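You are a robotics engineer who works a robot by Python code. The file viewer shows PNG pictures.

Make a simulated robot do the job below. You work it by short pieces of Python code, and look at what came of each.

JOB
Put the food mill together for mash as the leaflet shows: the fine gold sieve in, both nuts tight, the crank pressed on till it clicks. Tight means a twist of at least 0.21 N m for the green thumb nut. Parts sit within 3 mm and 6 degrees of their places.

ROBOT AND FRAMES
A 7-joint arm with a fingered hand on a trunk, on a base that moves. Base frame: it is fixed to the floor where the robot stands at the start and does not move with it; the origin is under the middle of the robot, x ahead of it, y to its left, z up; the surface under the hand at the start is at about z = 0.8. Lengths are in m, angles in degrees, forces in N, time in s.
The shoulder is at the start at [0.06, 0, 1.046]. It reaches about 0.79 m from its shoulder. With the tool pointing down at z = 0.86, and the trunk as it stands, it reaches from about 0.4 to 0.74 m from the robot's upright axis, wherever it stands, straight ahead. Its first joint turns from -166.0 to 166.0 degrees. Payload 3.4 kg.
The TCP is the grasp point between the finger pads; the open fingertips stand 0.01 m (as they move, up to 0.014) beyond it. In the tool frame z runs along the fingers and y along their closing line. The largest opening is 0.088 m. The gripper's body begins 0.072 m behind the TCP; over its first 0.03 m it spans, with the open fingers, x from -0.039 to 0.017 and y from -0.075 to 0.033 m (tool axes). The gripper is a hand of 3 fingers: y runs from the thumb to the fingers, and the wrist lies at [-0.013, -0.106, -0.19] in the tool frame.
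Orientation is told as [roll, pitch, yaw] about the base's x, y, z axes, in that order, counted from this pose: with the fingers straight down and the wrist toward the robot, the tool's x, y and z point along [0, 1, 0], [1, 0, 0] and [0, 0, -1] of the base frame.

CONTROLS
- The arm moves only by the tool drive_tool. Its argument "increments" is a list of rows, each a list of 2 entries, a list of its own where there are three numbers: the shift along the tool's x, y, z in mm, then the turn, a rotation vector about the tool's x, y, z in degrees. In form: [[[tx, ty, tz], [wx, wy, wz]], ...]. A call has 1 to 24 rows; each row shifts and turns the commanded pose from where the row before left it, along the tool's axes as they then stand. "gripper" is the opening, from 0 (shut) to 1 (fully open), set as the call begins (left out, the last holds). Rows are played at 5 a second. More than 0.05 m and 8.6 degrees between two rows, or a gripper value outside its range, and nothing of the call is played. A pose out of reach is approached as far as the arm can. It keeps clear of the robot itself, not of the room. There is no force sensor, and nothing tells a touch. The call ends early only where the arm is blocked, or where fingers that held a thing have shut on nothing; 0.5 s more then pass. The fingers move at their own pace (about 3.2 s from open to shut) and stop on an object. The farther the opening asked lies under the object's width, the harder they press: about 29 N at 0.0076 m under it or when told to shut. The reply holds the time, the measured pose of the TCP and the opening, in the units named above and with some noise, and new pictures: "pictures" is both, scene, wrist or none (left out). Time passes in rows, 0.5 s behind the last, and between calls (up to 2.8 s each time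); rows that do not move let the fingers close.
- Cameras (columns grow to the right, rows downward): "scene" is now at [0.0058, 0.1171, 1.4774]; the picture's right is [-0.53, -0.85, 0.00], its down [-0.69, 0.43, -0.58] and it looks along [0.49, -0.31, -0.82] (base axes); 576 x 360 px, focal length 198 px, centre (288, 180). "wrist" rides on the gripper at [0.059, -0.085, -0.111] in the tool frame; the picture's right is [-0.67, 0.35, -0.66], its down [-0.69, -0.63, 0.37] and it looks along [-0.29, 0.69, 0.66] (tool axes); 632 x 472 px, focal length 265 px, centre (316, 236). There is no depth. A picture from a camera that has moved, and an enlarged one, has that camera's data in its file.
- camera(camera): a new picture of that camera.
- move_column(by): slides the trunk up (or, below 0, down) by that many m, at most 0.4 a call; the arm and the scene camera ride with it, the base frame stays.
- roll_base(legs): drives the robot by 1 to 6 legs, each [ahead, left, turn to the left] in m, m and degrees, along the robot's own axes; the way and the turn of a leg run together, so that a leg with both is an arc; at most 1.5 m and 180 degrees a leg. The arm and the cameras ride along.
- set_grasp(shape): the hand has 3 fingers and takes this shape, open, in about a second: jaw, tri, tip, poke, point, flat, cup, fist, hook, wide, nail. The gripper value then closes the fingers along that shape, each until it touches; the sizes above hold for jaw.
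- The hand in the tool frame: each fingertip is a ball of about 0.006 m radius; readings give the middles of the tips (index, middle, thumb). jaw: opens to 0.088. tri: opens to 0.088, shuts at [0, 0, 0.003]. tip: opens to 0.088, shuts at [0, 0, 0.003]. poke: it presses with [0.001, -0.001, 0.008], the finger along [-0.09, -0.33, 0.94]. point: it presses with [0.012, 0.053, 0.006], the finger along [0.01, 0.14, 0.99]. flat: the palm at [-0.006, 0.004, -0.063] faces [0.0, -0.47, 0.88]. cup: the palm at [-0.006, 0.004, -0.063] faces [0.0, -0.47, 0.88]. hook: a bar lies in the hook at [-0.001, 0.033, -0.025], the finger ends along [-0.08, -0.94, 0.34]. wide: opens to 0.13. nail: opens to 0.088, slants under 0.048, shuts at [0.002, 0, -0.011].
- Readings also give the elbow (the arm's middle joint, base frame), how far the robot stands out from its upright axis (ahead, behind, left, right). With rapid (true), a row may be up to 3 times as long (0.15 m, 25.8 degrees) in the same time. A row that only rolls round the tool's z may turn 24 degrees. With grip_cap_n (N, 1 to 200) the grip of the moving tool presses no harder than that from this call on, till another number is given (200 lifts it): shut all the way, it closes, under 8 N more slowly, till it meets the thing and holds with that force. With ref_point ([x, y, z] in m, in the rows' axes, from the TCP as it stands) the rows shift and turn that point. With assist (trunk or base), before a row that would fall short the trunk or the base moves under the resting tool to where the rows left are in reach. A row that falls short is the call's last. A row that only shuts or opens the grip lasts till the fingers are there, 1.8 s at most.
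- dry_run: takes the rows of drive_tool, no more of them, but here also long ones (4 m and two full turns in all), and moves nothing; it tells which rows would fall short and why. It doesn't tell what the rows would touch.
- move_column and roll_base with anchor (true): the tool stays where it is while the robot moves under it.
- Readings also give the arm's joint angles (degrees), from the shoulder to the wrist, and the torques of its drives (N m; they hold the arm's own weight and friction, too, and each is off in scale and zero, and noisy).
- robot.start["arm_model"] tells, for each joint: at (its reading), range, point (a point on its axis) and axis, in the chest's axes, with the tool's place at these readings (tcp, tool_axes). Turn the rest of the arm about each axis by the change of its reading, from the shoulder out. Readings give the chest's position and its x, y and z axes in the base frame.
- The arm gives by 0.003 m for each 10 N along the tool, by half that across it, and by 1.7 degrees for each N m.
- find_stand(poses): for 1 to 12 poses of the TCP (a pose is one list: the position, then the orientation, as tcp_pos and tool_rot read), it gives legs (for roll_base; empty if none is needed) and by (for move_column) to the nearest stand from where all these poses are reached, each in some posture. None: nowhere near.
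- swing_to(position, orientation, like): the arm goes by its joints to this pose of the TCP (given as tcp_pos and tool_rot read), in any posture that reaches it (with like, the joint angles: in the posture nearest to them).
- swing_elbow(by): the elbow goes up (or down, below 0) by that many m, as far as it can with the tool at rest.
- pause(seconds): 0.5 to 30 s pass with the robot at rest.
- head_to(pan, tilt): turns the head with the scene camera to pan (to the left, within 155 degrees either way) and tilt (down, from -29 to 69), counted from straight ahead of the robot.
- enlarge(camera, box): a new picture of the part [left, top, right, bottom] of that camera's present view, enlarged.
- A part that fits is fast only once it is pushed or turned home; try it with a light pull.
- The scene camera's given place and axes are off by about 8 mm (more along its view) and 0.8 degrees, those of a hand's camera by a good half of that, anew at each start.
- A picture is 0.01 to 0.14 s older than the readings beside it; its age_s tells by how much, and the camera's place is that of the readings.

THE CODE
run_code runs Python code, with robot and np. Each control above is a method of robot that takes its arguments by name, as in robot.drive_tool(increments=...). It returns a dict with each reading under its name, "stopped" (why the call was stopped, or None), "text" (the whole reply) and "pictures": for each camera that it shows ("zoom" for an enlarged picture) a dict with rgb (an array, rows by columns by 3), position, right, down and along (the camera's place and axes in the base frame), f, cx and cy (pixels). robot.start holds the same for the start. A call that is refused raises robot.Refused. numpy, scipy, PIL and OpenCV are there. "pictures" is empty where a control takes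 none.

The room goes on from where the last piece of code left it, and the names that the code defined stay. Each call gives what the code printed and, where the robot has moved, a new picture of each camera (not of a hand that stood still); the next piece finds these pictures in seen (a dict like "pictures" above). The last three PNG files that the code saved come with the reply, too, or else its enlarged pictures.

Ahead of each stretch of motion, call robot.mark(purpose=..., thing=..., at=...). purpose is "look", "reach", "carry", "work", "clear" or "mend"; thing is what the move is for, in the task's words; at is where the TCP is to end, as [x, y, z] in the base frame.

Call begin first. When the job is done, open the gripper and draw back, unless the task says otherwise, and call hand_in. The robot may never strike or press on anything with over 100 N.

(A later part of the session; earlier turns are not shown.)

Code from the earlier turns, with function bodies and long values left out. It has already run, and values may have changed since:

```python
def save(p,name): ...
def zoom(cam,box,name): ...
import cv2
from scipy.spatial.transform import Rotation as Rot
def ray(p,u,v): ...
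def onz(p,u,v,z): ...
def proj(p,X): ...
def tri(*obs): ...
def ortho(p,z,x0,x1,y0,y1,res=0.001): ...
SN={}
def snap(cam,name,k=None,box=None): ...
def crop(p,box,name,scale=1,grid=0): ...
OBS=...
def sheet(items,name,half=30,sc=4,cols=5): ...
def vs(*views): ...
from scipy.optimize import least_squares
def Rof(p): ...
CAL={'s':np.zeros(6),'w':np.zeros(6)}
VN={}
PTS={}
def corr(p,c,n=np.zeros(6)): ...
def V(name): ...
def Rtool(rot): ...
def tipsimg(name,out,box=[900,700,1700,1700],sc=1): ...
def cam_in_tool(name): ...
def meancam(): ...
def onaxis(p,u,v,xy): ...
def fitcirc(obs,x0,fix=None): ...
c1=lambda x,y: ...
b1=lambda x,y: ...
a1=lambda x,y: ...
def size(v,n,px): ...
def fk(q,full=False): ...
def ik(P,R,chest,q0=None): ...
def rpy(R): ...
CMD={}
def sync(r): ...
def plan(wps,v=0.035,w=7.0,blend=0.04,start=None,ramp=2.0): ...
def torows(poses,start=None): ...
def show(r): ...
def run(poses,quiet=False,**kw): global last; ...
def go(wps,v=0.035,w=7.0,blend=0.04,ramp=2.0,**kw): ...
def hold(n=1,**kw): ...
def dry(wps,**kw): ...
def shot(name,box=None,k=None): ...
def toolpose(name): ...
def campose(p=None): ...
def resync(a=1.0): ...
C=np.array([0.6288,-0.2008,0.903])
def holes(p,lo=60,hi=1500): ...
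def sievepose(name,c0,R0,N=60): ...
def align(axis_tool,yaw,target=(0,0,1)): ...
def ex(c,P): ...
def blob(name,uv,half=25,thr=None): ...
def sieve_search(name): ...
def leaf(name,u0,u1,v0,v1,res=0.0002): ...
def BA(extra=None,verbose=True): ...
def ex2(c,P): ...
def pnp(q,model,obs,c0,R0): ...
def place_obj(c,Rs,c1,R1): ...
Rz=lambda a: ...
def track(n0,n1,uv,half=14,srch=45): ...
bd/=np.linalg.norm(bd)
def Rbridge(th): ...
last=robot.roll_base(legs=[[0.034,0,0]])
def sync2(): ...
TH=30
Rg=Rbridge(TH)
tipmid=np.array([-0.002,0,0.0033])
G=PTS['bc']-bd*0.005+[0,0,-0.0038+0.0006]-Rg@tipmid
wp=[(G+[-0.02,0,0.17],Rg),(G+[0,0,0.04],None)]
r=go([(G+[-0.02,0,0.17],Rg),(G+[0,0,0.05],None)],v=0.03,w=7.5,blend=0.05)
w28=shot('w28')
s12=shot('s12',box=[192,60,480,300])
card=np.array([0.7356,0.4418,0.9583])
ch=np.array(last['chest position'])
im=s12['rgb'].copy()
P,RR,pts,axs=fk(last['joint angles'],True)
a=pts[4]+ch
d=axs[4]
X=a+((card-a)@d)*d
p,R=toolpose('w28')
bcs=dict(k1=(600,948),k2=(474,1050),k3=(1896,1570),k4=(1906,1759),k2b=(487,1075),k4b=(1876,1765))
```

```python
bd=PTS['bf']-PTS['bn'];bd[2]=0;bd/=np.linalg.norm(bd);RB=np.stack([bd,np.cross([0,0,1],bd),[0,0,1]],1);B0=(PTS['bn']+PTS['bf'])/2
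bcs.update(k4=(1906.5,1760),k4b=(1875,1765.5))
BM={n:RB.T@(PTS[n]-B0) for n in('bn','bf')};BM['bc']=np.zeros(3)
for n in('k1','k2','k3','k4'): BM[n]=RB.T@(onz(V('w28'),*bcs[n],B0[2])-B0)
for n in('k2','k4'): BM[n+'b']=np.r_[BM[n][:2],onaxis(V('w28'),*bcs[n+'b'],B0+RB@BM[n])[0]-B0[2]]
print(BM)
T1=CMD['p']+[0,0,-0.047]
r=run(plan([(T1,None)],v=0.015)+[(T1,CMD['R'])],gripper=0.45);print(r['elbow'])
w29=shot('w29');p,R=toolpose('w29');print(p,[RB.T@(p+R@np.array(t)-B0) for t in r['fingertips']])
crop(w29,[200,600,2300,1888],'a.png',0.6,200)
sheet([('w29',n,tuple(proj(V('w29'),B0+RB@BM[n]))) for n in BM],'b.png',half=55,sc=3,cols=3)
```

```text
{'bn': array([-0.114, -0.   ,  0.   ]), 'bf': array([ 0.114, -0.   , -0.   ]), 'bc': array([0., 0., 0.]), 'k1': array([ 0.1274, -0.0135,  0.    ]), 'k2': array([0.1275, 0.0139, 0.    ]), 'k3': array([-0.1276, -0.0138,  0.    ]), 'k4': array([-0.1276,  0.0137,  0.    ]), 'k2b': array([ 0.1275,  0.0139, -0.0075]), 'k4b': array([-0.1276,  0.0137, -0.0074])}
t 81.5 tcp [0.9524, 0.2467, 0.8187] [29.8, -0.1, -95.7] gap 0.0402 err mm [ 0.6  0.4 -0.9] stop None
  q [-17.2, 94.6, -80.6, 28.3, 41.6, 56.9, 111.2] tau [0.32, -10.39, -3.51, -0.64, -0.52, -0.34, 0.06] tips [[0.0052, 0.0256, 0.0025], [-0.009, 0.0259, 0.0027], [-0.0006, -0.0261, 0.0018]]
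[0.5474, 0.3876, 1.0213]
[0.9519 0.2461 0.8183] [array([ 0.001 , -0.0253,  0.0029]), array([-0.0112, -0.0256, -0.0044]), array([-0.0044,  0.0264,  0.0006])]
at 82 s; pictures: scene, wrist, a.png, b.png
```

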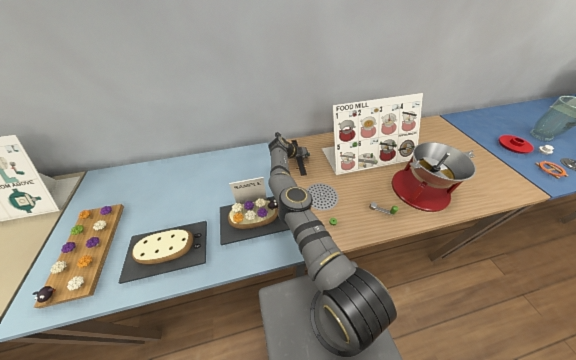

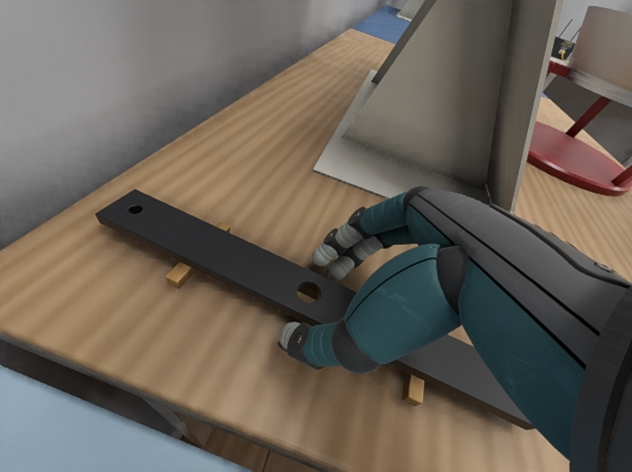

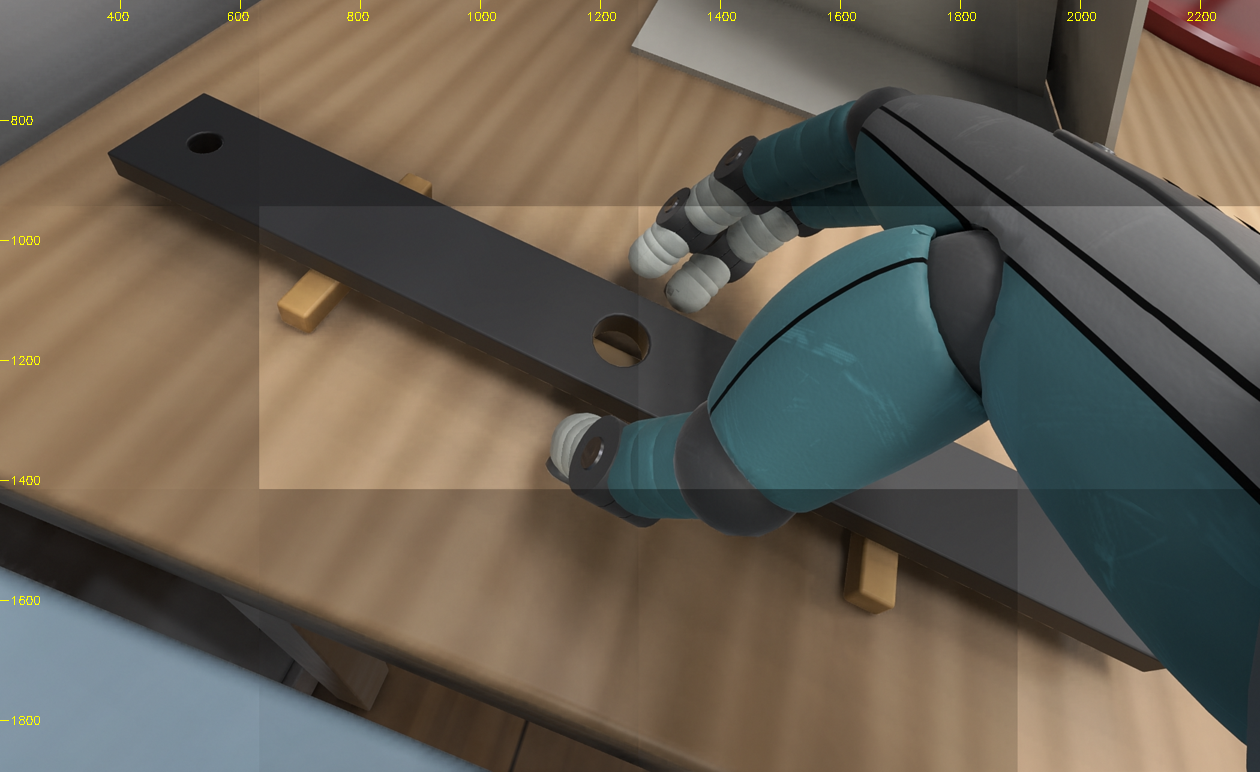

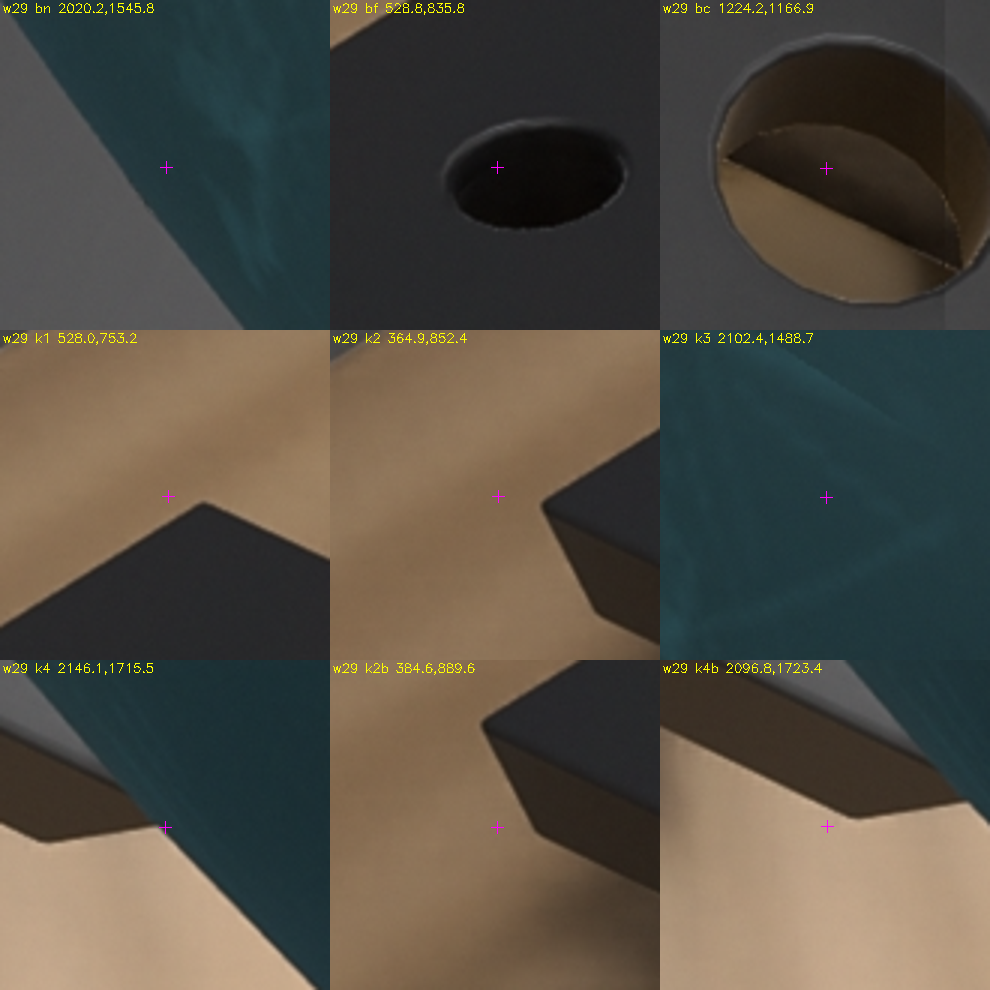

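```python
for n in('k1','k2','k3','k4','k2b','k4b'): BM[n]=np.array([np.sign(BM[n][0])*0.1275,np.sign(BM[n][1])*0.0137,-0.0075 if n[-1]=='b' else 0])
bo=dict(bf=(541.3,837.5),bc=(1234,1167),k1=(540,755),k2=(379,855),k2b=(397.5,891.3),k4b=(2106,1721.5))
p,R=toolpose('w29');c,Rs,e=pnp(V('w29'),BM,bo,B0,RB);print(c-B0,np.degrees(Rot.from_matrix(RB.T@Rs).as_rotvec()),e)
tp=np.array([RB.T@(p+R@np.array(t)-c) for t in last['fingertips']]);print(tp)
dz=-0.0034-tp[:2,2].mean();print(dz);assert -0.004<dz<0
T1=CMD['p']+[0,0,dz]
r=run([(T1,CMD['R'])]*6,gripper=0.0,grip_cap_n=10)
w30=shot('w30');crop(w30,[200,600,2300,1888],'a.png',0.6,200)
sheet([('w30',n,u) for n,u in bo.items()],'b.png',half=55,sc=3,cols=3)
```

```text
[-0.0013 -0.0006 -0.0001] [0.0612 0.1327 0.0046] [-0.8  0.7  0.3  0.  -0.5  0.3  0.1 -0.8  0.8 -0.2 -0.   0. ]
[[ 0.0023 -0.0246  0.003 ]
 [-0.0099 -0.0249 -0.0043]
 [-0.0032  0.0271  0.0007]]
-0.002733546720721555
t 83.2 tcp [0.9536, 0.2459, 0.8156] [29.8, -0.1, -95.7] gap 0.0241 err mm [ 1.8 -0.4 -1.2] stop None
  q [-16.9, 94.9, -80.6, 28.0, 41.5, 56.8, 111.4] tau [-0.16, -10.86, -3.45, -0.36, -0.5, -0.25, 0.01] tips [[0.0048, 0.0165, 0.0032], [-0.0093, 0.0165, 0.0028], [-0.0001, -0.0189, 0.0021]]
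at 83 s; pictures: scene, wrist, a.png, b.png
```

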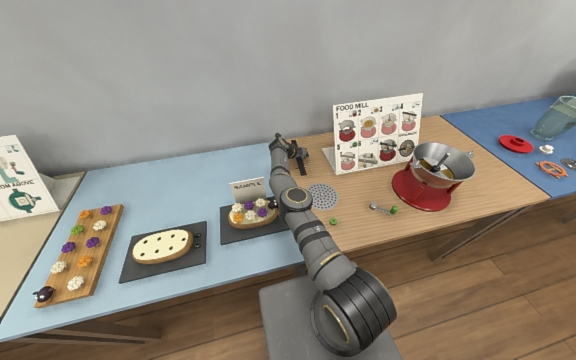

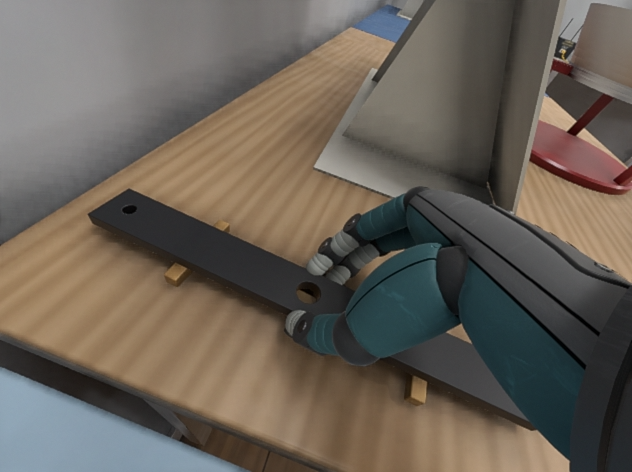

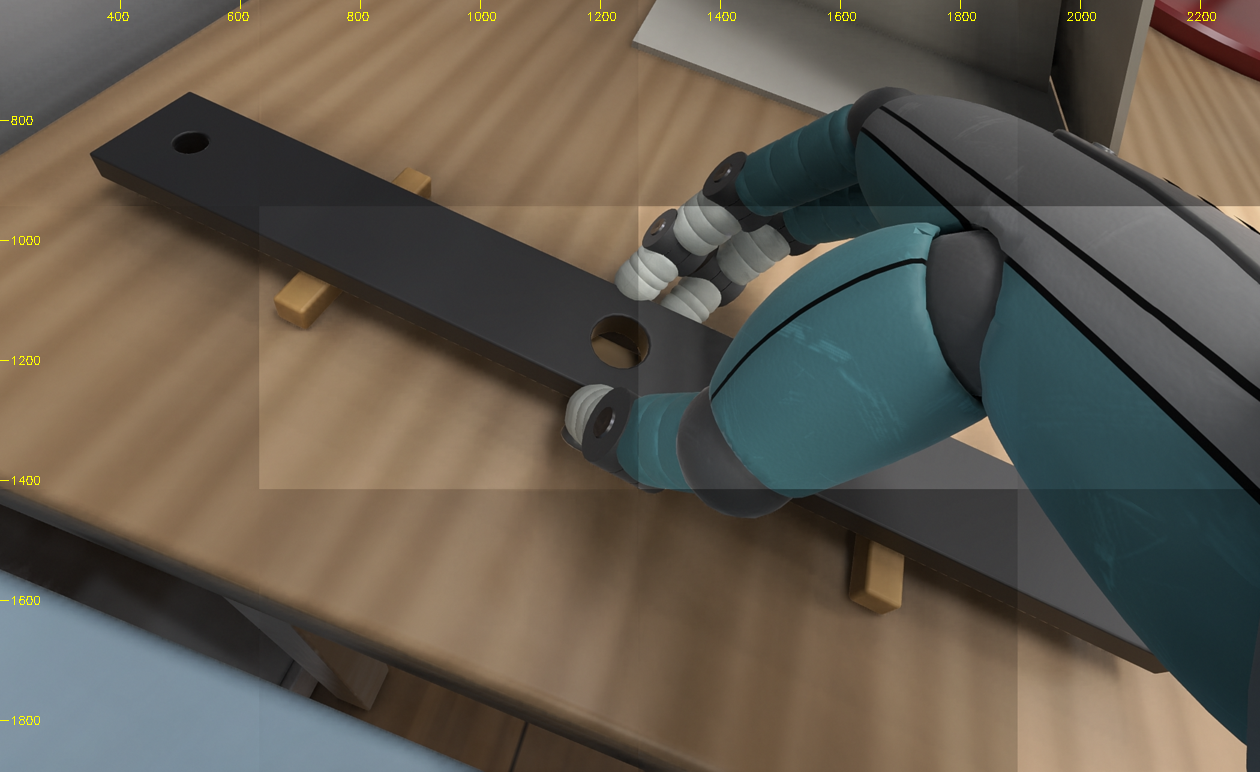

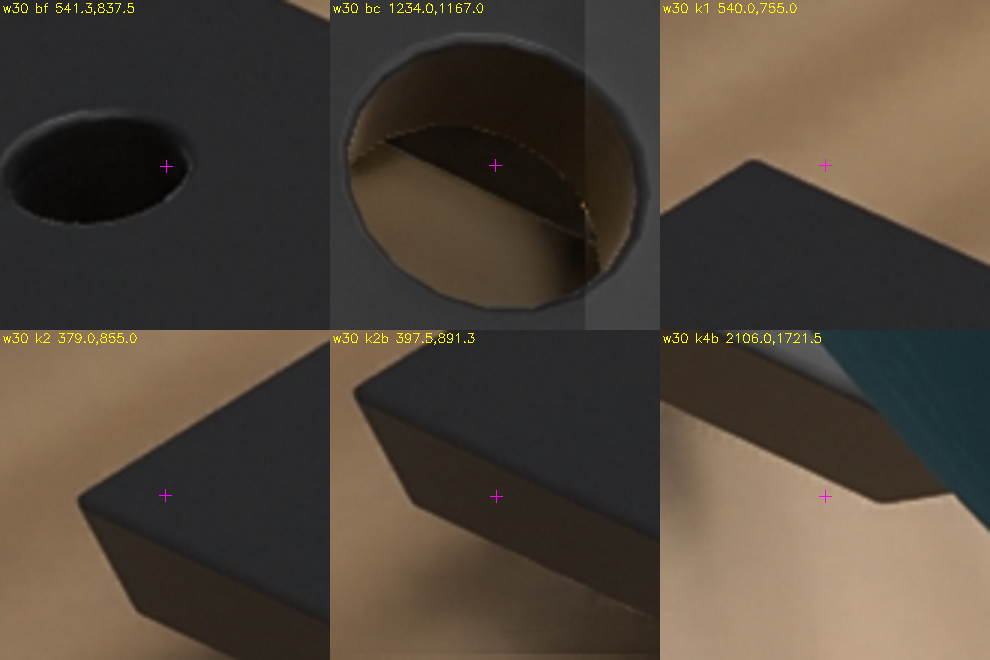

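```python
robot.mark(purpose='carry',thing='bridge bar',at=[0.628,-0.205,0.985])
r=go([(CMD['p']+[-0.006,0,0.03],None)],v=0.01)
w31=shot('w31');crop(w31,[200,600,2300,1888],'a.png',0.6,200)
bo=dict(bf=(518,837),bc=(1234,1169),k1=(516,752.5),k2=(349,856),k2b=(369.7,893.3),k4b=(2125,1724.5))
sheet([('w31',n,u) for n,u in bo.items()],'b.png',half=55,sc=3,cols=3)
```

```text
t 84.7 tcp [0.9466, 0.2467, 0.8451] [29.8, 0.0, -95.7] gap 0.0237 err mm [ 0.8  0.4 -1.7] stop None
  q [-22.5, 92.5, -84.5, 38.0, 47.9, 56.3, 104.8] tau [-0.37, -11.08, -4.55, -0.01, -0.66, -0.4, 0.0] tips [[0.0048, 0.0165, 0.0032], [-0.0093, 0.0165, 0.0028], [-0.0001, -0.0189, 0.0021]]
at 85 s; pictures: scene, wrist, a.png, b.png
```

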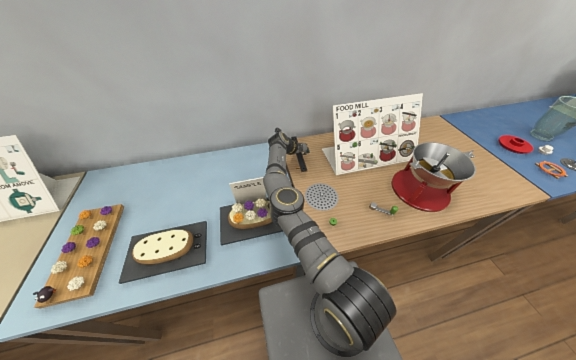

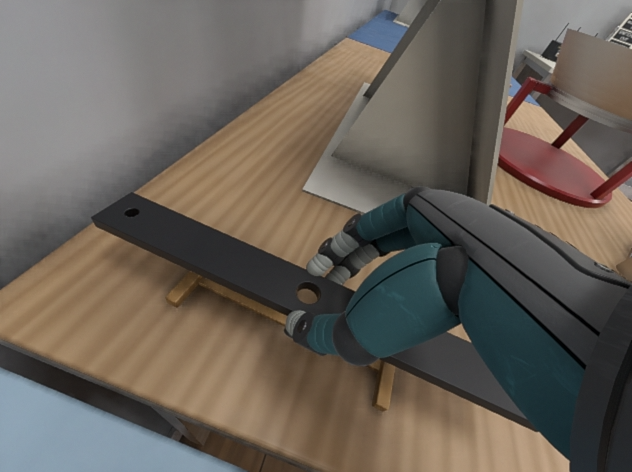

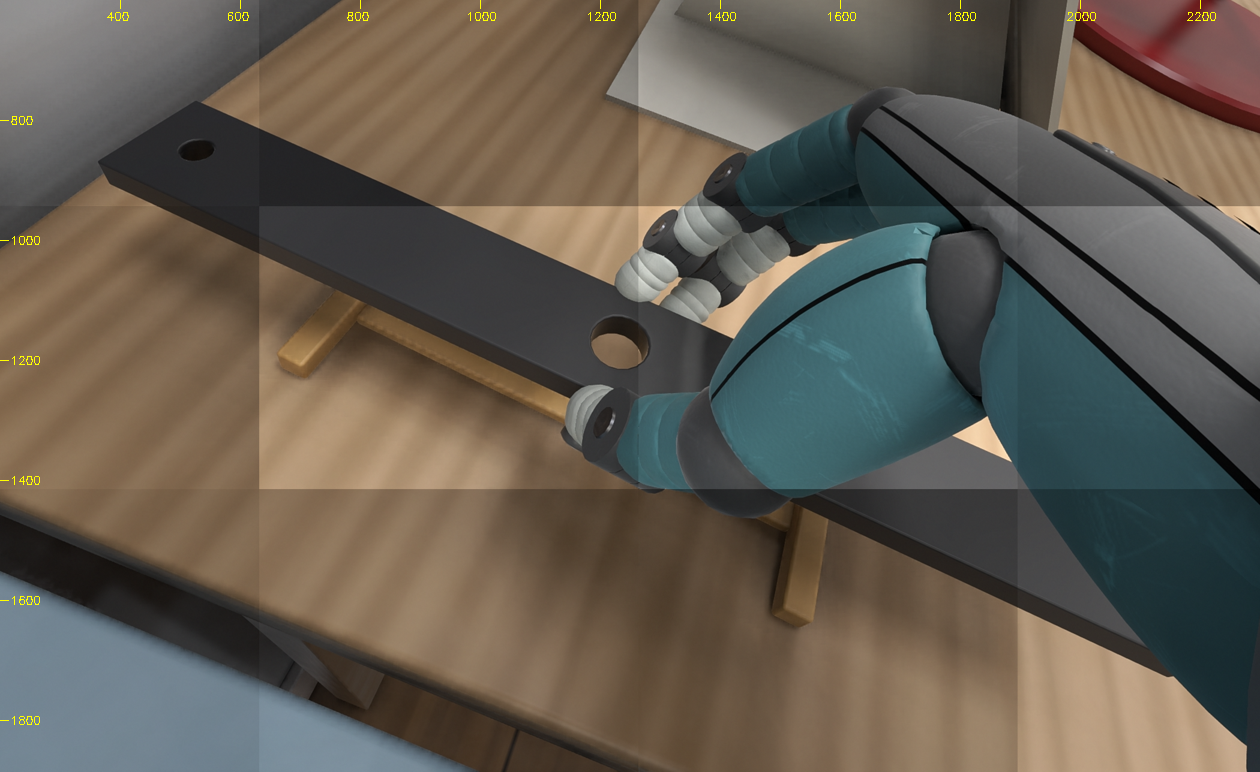

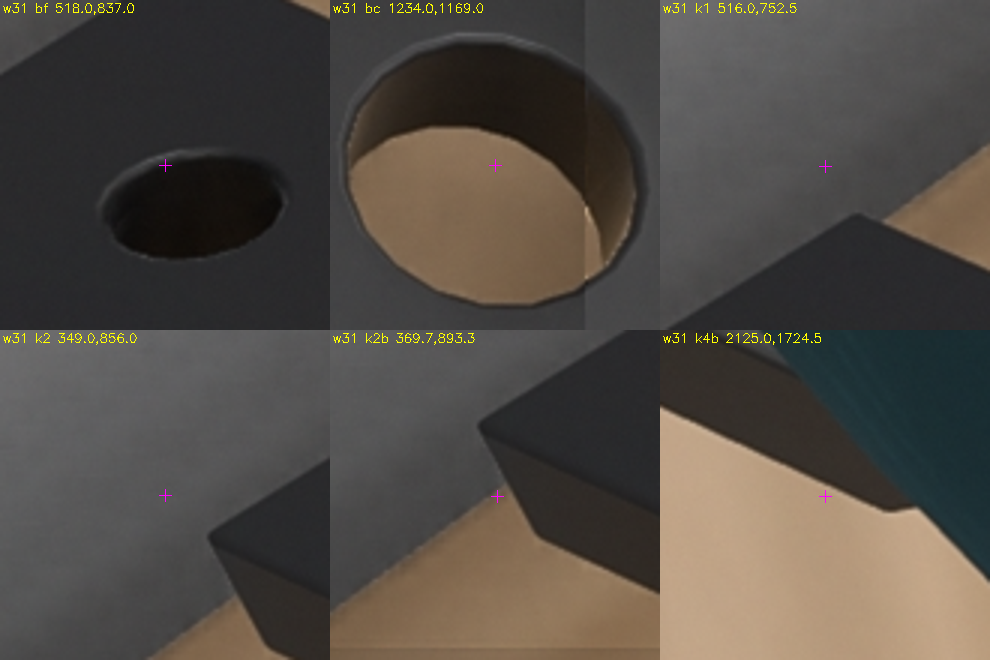

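```python
bo=dict(bf=(527.5,850),bc=(1234,1170),k1=(527,767.5),k2=(363,869.5),k2b=(383.3,907.5),k4b=(2146,1730))
p,R=toolpose('w31');c,Rs,e=pnp(V('w31'),BM,bo,B0,RB);br_c,br_R=R.T@(c-p),R.T@Rs;print(br_c,np.degrees(Rot.from_matrix(RB.T@Rs).as_rotvec()),e)
d=PTS['studL']-PTS['studR'];RM=Rz(np.degrees(np.arctan2(d[1],d[0])));C[:2]=((PTS['studL']+PTS['studR'])/2)[:2]
Rp=RM@br_R.T;T=np.r_[C[:2],0.9842]-Rp@br_c;print(T,rpy(Rp))
sh=np.array([-0.09,-0.38,0])
wp=[((0.92,0.246,0.98),None),(np.r_[T[:2],1.06]-sh,Rp)]
dry(wp)
r=go(wp,v=0.028,w=6,blend=0.05,ramp=3)
assert r['finger_gap']>0.02
last=robot.roll_base(legs=[[-0.05,0,0],[-0.04,-0.38,0]]);print(last['stopped'],last['robot x, y, heading']);sync2();show(last)
w32=shot('w32');crop(w32,[0,300,2300,1888],'a.png',0.55,200)
sheet([('w32',n,u) for n,u in bo.items()]+[('w32',n,tuple(proj(V('w32'),PTS[n]))) for n in('studL','studR','top')],'b.png',half=55,sc=3,cols=3)
```

```text
[ 0.0027 -0.0011  0.0018] [0.4348 1.3364 0.3801] [-0.6  0.5 -0.2  0.9 -0.5  0.3  0.3 -0.3  0.6 -0.9  0.2 -0.3]
[ 0.6293 -0.2042  0.9844] [31.2094 -0.3118 -1.5443]
every row is in reach
fingertips at the last pose, as now bent (base frame): [[0.737, 0.182, 1.059], [0.737, 0.169, 1.051], [0.702, 0.178, 1.057]]
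t 90.7 tcp [0.721, 0.1762, 1.0582] [31.3, -0.2, -1.9] gap 0.0237 err mm [ 1.7  0.4 -1.8] stop None
  q [3.5, 24.3, -47.0, 90.9, 67.5, 75.4, -54.9] tau [-0.52, -6.9, -1.91, -3.71, 0.78, 0.13, 0.04] tips [[0.0048, 0.0165, 0.0032], [-0.0093, 0.0165, 0.0028], [-0.0001, -0.0189, 0.0021]]
None [0.1375, -0.0419, 0.1]
t 94.0 tcp [0.6305, -0.2065, 1.0579] [31.4, -0.2, -2.3] gap 0.0239 err mm [-0.3 -0.7 -0. ] stop None
  q [3.4, 24.3, -47.0, 90.9, 67.5, 75.4, -54.9] tau [-0.01, -6.61, -1.92, -3.89, 0.84, 0.26, 0.03] tips [[0.0048, 0.0165, 0.0032], [-0.0091, 0.0173, 0.0025], [-0.0001, -0.0189, 0.0021]]
at 94 s; pictures: scene, wrist, a.png, b.png
```

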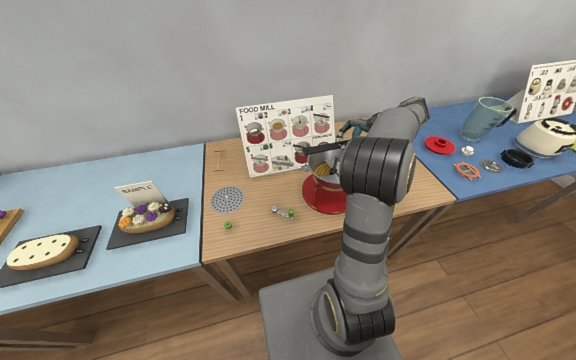

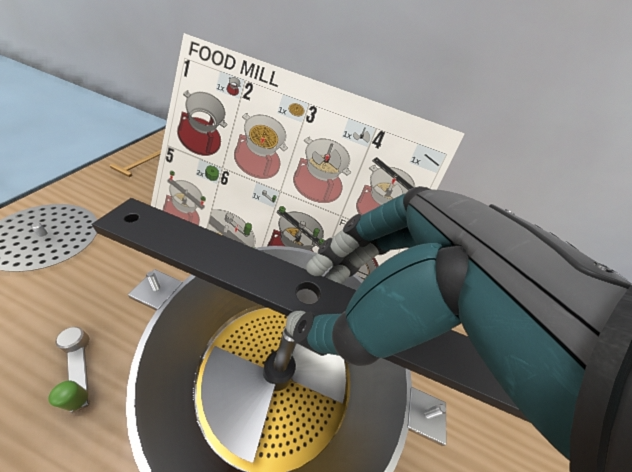

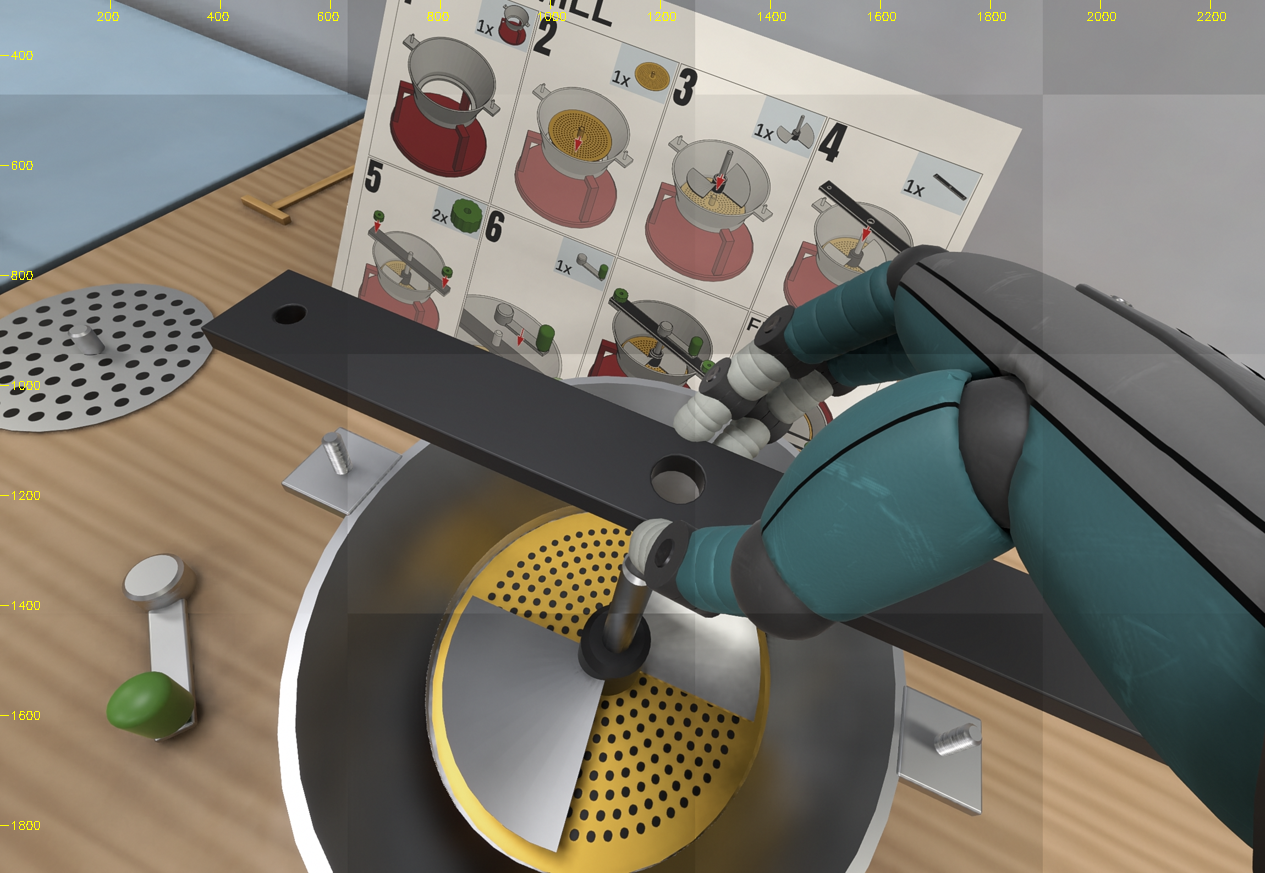

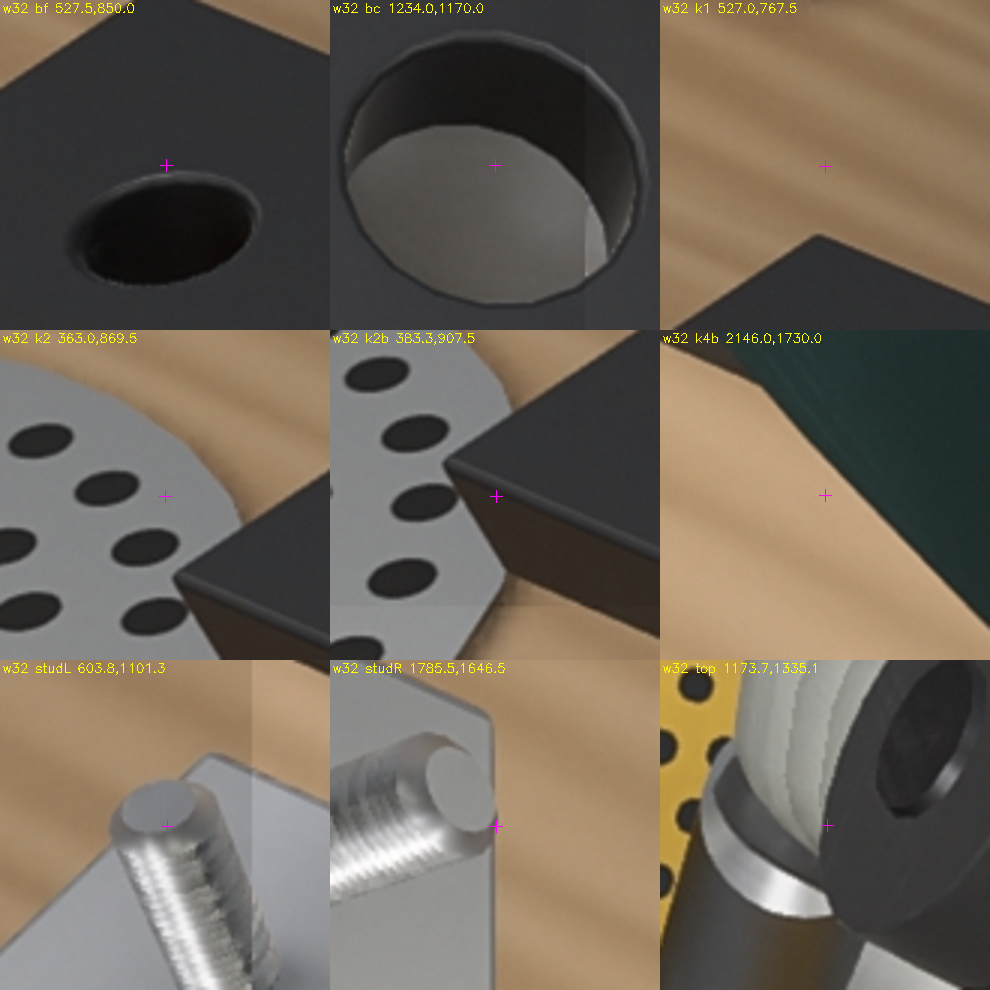

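```python
from scipy.ndimage import map_coordinates,gaussian_filter1d
EDG=[(-0.0137,0.0,[0.03,0.045,0.06,0.075,0.09,0.11,-0.088,-0.095,-0.1]),(0.0137,-0.0075,[0.03,0.05,0.07,0.09,0.11,-0.075,-0.085,-0.095,-0.105,-0.115])]
def bridgepose(name,obs,c0,R0,edg=EDG,dbg=None):
    q=V(name);g=SN[name]['rgb'].astype(float).mean(2)
    c,Rs,_=pnp(q,BM,obs,c0,R0);M=np.array([BM[n] for n in obs]);U=np.array([obs[n] for n in obs])
    for rng in (25,6):
        E=[]
        for y,z,xs in edg:
            for x in xs:
                a,b=proj(q,c+np.array([[x,y,z],[x+0.001,y,z]])@Rs.T);t=(b-a)/np.linalg.norm(b-a);n=np.array([t[1],-t[0]])
                if n@(a-proj(q,c+Rs@[x,0,-0.004]))<0:n=-n
                s=np.arange(-rng,rng+.01,0.25);pr=np.mean([map_coordinates(g,((a+k*t)[None]+s[:,None]*n-0.5)[:,::-1].T,order=1) for k in range(-5,6)],0)
                dd=gaussian_filter1d(pr,4,order=1)
                if dd.max()>1.2:E.append((y,z,a+s[dd.argmax()]*n))
        def f(x):
            R_=Rot.from_rotvec(x[3:]).as_matrix()@Rs;r=list((proj(q,x[:3]+M@R_.T)-U).ravel())
            for y,z,u in E:
                a,b=proj(q,x[:3]+np.array([[-0.1,y,z],[0.1,y,z]])@R_.T);t=(b-a)/np.linalg.norm(b-a);r.append(t[0]*(u-a)[1]-t[1]*(u-a)[0])
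            return np.array(r)
        so=least_squares(f,np.r_[c,0,0,0],x_scale=[1e-3]*3+[0.02]*3,loss='cauchy',f_scale=1.5);c,Rs=so.x[:3],Rot.from_rotvec(so.x[3:]).as_matrix()@Rs
    return c,Rs,np.round(so.fun,1)
def locate(name,obs,sp=0.0012,sr=0.0015):
    ns=list(obs);P=np.array([PTS[n] for n in ns]);U=np.array([obs[n] for n in ns])
    s=least_squares(lambda x:np.r_[x[:3]/sp,x[3:]/sr,(proj(corr(SN[name],CAL[name[0]],x),P)-U).ravel()/0.7],np.zeros(6),x_scale=1e-3)
    VN[name]=s.x;print('view',name,np.round(s.x[:3]*1e3,1),np.round(np.degrees(s.x[3:]),2),np.round(s.fun[6:]*0.7,1))
locate('w32',dict(studL=(601.3,1094.7),studR=(1773.7,1635.3)))
bo=dict(bf=(526.5,871),bc=(1234,1171),k1=(525,790),k2=(365,896.5),k2b=(386.7,932.5))
p,R=toolpose('w32');c,Rs,e=bridgepose('w32',bo,p+R@br_c,R@br_R);print(c,C,np.degrees(Rot.from_matrix(RM.T@Rs).as_rotvec()),e,R.T@(c-p))
sheet([('w32',n,tuple(proj(V('w32'),PTS[n]))) for n in('ltl','ltr','gpin','hub')],'b.png',half=55,sc=3,cols=4)
```

```text
view w32 [-1.1 -1.5  0.6] [-0.04  0.01 -0.  ] [-0.   0.   0.1  0. ]
[ 0.6286 -0.2035  1.059 ] [ 0.6283 -0.2009  0.903 ] [-0.7986  1.7523 -0.1056] [-1.   1.2  0.3  0.4 -0.6  0.   0.  -0.4  0.7 -0.1  0.   0.5  0.   0.3  0.3  0.3 -0.5 -0.3 -0.3 -0.3 -0.5 -0.5 -0.1  0.1  0.1  0.1  0.1] [ 0.003  -0.0016  0.0012]
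at 94 s; pictures: b.png
```

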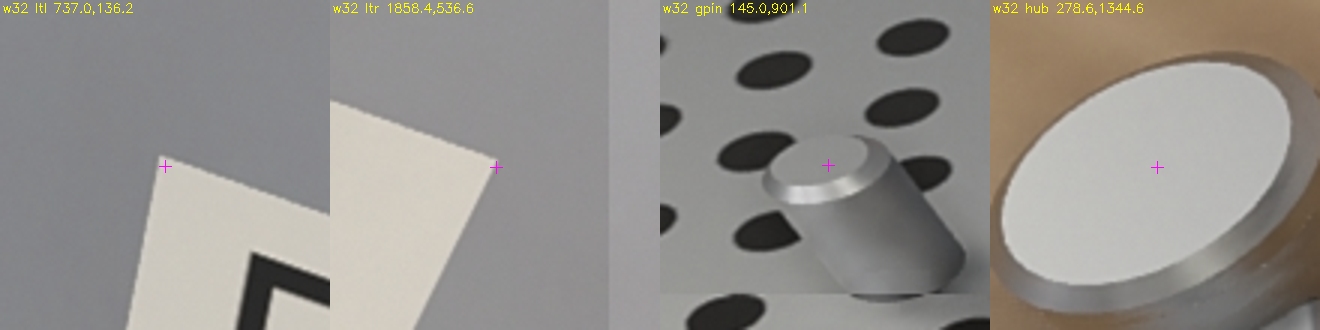

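```python
OBS['w32']=dict(studL=(601.3,1094.7),studR=(1773.7,1635.3),ltl=(735.3,132.7),ltr=(1859,534.3),gpin=(143,899.3),hub=(275,1346.5));BA(ex2,False);print(VN['w32'],CAL,{n:PTS[n] for n in('studL','studR','top')})
d=PTS['studL']-PTS['studR'];RM=Rz(np.degrees(np.arctan2(d[1],d[0])));C[:2]=((PTS['studL']+PTS['studR'])/2)[:2]
p,R=toolpose('w32');c,Rs,e=bridgepose('w32',bo,c,Rs);br_c,br_R=R.T@(c-p),R.T@Rs;print(c,C,np.degrees(Rot.from_matrix(RM.T@Rs).as_rotvec()))
T1,R1=place_obj(c,Rs,np.r_[C[:2],1.017],RM)
r=run(plan([(T1,R1)],v=0.012)+[(T1,R1)])
w33=shot('w33');crop(w33,[0,600,2300,1888],'a.png',0.55,200)
sheet([('w33',n,u) for n,u in bo.items()]+[('w33',n,tuple(proj(V('w33'),PTS[n]))) for n in('studL','studR','top','ltl','ltr','gpin','hub')],'b.png',half=50,sc=3,cols=4)
```

```text
[-0.0007 -0.0009  0.0004 -0.0016  0.0015 -0.0009] {'s': array([-0.0053,  0.0006,  0.0101, -0.0187, -0.0029,  0.0082]), 'w': array([-0.0018, -0.0046,  0.0046, -0.0043, -0.0072,  0.0024])} {'studL': array([ 0.6309, -0.0865,  0.9964]), 'studR': array([ 0.6258, -0.3148,  0.9965]), 'top': array([ 0.6286, -0.2016,  1.0066])}
[ 0.6287 -0.2032  1.059 ] [ 0.6283 -0.2007  0.903 ] [-0.727   1.8193 -0.1387]
t 95.5 tcp [0.629, -0.2035, 1.0162] [32.9, 0.4, -2.3] gap 0.0233 err mm [-1.4 -0.2  0.4] stop None
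  q [5.4, 27.5, -44.4, 95.0, 71.1, 73.5, -60.1] tau [0.45, -6.56, -1.84, -3.52, 0.9, 0.46, 0.0] tips [[0.0048, 0.0165, 0.0032], [-0.0094, 0.0169, 0.0026], [0.0017, -0.018, 0.0022]]
at 96 s; pictures: scene, wrist, a.png, b.png
```

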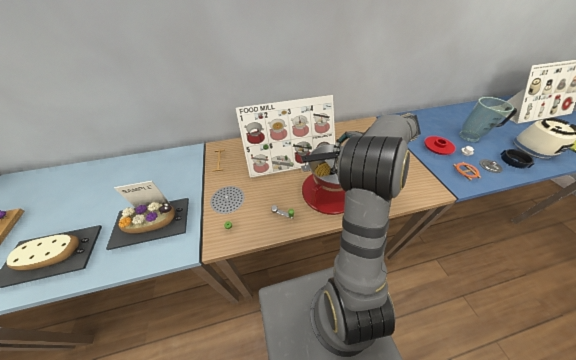

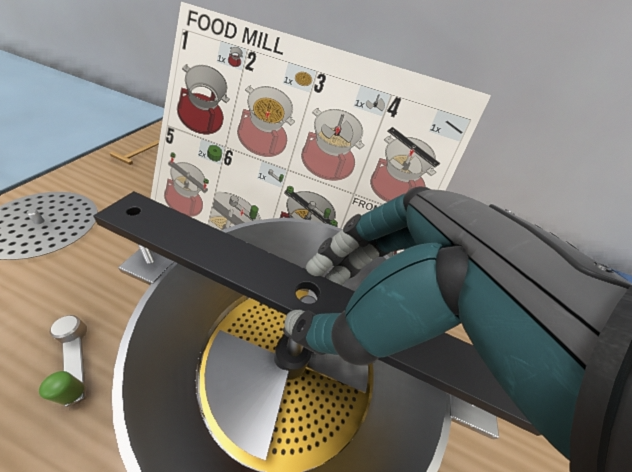

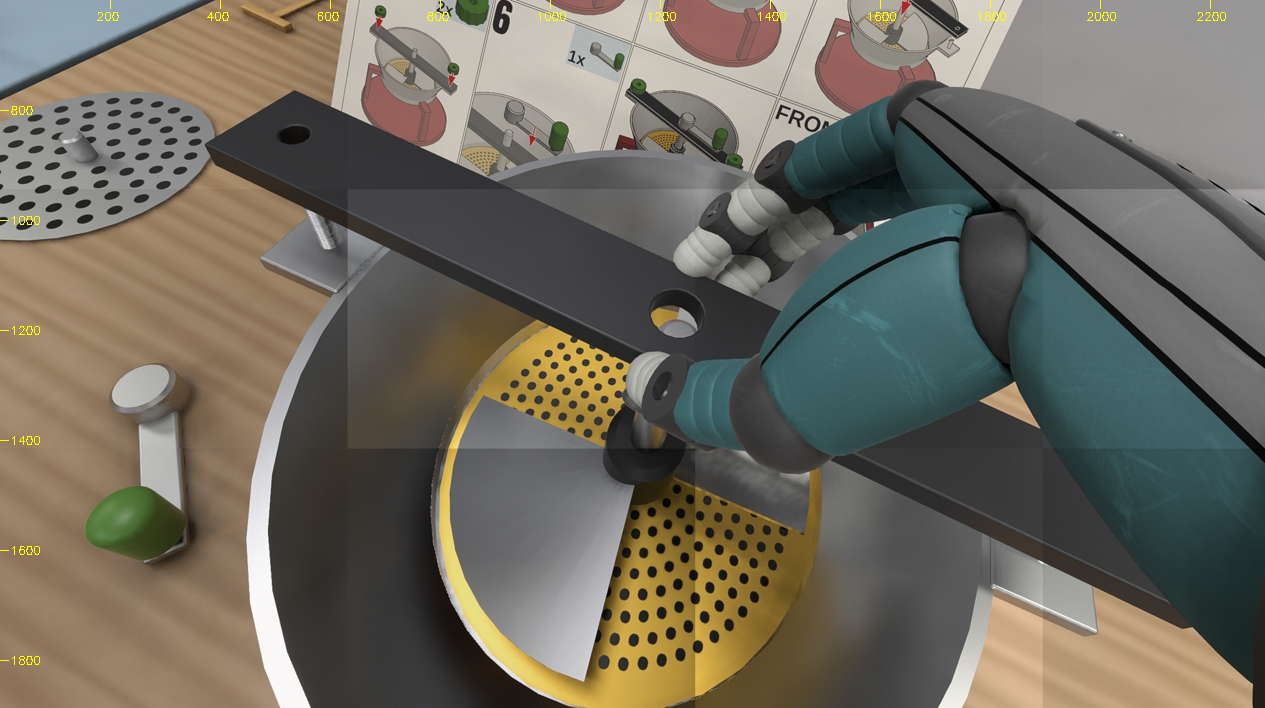

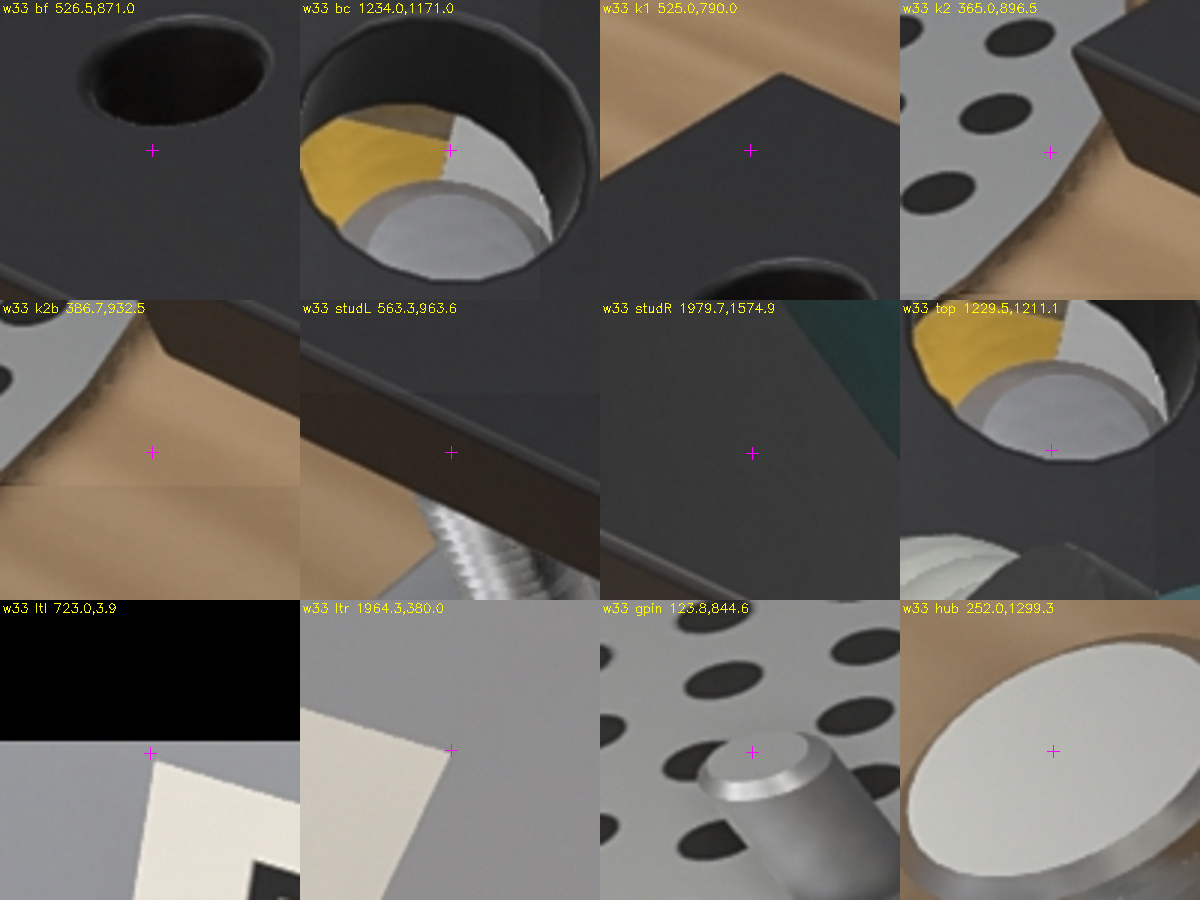

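```python
it=[('w32','tL',(514,1176)),('w32','tR',(1784,1776)),('w33','tL',(474,1073)),('w33','tR',(1994,1747)),('w33','k4b',(2152,1742))]
sheet(it,'b.png',half=25,sc=5,cols=5)
s13=shot('s13',box=[288,120,384,240]);crop(s13,[1750,830,2100,1100],'a.png',3,50)
```

```text
at 96 s; pictures: b.png, a.png
```

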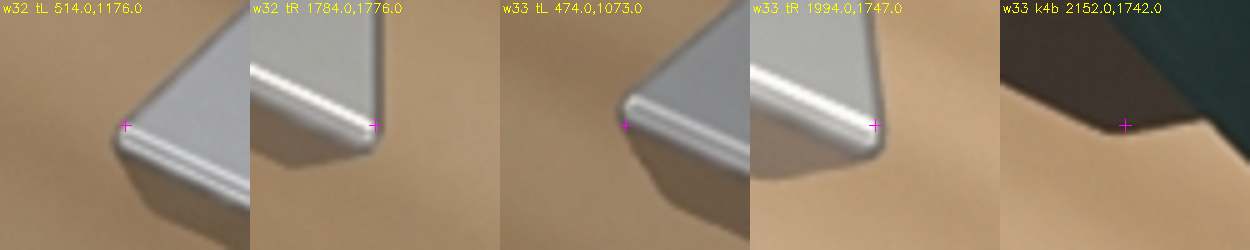

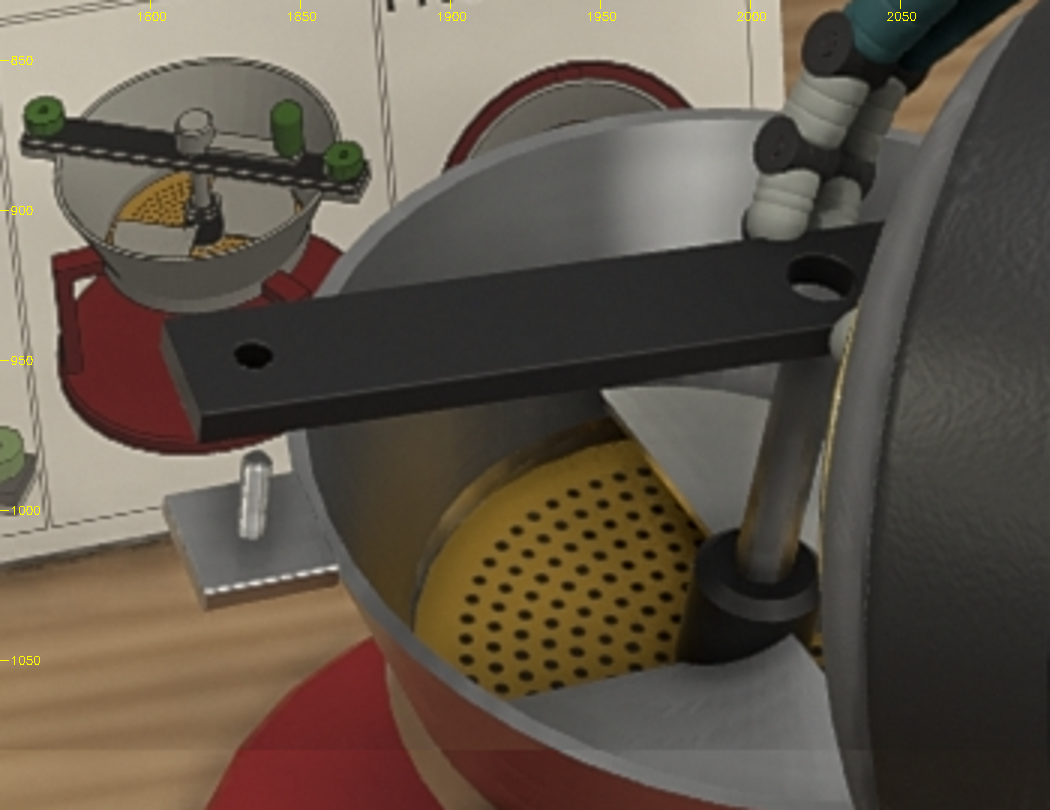

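```python
PTS['tL']=onz(V('w32'),513.5,1178.5,0.9765);PTS['tR']=onz(V('w32'),1783,1778.5,0.9765);print(RM.T@(PTS['tL']-C),RM.T@(PTS['tR']-C))
lm=dict(tL=(475,1069.5),tR=(1993.5,1749.5),ltl=(724,6.5),ltr=(1965,380.5),gpin=(125.5,846),hub=(254.5,1302))
locate('w33',lm)
bo=dict(bf=(534,844),bc=(1230,1169),k1=(535.3,763.5),k2=(371.7,862),k2b=(391.3,900),k4b=(2149,1744.5))
p,R=toolpose('w33');c,Rs,e=bridgepose('w33',bo,p+R@br_c,R@br_R);br_c,br_R=R.T@(c-p),R.T@Rs;print(c,C,np.degrees(Rot.from_matrix(RM.T@Rs).as_rotvec()),e)
print('shaft top',onz(V('w33'),1235,1208.5,1.0066))
locate('s13',dict(studL=(1835.7,982.3)),0.0005,0.001)
print(proj(V('s13'),c+Rs@BM['bf']),(1834.3,948.3),proj(V('s13'),c),(2023.7,921.3))
print(tri((V('s13'),1834.3,948.3),(V('w33'),*bo['bf'])),c+Rs@BM['bf'],tri((V('s13'),2023.7,921.3),(V('w33'),*bo['bc'])))
```

```text
[0.1271 0.0136 0.0735] [-0.1272  0.0135  0.0735]
view w33 [-0.3  0.8  0.4] [ 0.01 -0.   -0.07] [-0.8 -0.   0.4  0.1  0.  -0.5 -0.6  0.8  0.1  0.6  0.8 -0.9]
[ 0.6286 -0.1992  1.0167] [ 0.6283 -0.2007  0.903 ] [ 0.6565 -1.5248 -1.5073] [-1.   1.1  0.2  0.2 -1.  -0.  -0.1  0.4  0.7 -0.3  0.1 -0.   0.3  0.3  0.3  0.   0.3  0.   0.3 -0.5 -0.5 -0.5 -0.7 -0.7  0.   0.   0.   0.   0. ]
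shaft top [ 0.6292 -0.2014  1.0066]
view s13 [-0. -0. -0.] [ 0.    0.01 -0.  ] [0.  0.1]
[1834.3887  949.1831] (1834.3, 948.3) [2023.7149  922.4936] (2023.7, 921.3)
(array([ 0.6345, -0.0854,  1.02  ]), [0.0001, 0.0001]) [ 0.6342 -0.0854  1.0197] (array([ 0.6284, -0.1991,  1.0176]), [0.0003, 0.0003])
at 96 s; pictures: none, as the robot has not moved
```

```python
T1,R1=place_obj(c,Rs,np.array([0.6286,-0.2011,1.0158]),RM)
T2=T1+[0,0,-0.0092]
r=run(plan([(T1,R1)],v=0.002,w=1.2,ramp=1)+[(T1,R1)]+plan([(T2,R1)],v=0.003,start=(T1,R1),ramp=1)+[(T2,R1)])
w34=shot('w34')
sheet([('w34',n,u) for n,u in bo.items()]+[('w34',n,tuple(proj(V('w34'),PTS[n]))) for n in('tL','tR','top','ltr','gpin','hub')],'b.png',half=50,sc=3,cols=4)
s14=shot('s14',box=[288,120,384,240]);crop(s14,[1750,830,2100,1100],'a.png',3,50)
```

```text
t 97.7 tcp [0.6299, -0.2056, 1.0056] [31.9, -0.2, -0.5] gap 0.0231 err mm [-0.6 -0.4 -0.2] stop None
  q [6.4, 28.9, -43.5, 94.7, 71.6, 73.6, -63.3] tau [0.54, -6.69, -2.0, -3.79, 0.86, 0.44, 0.0] tips [[0.0048, 0.0165, 0.0032], [-0.0094, 0.0169, 0.0026], [-0.0013, -0.0186, 0.0015]]
at 98 s; pictures: scene, wrist, b.png, a.png
```

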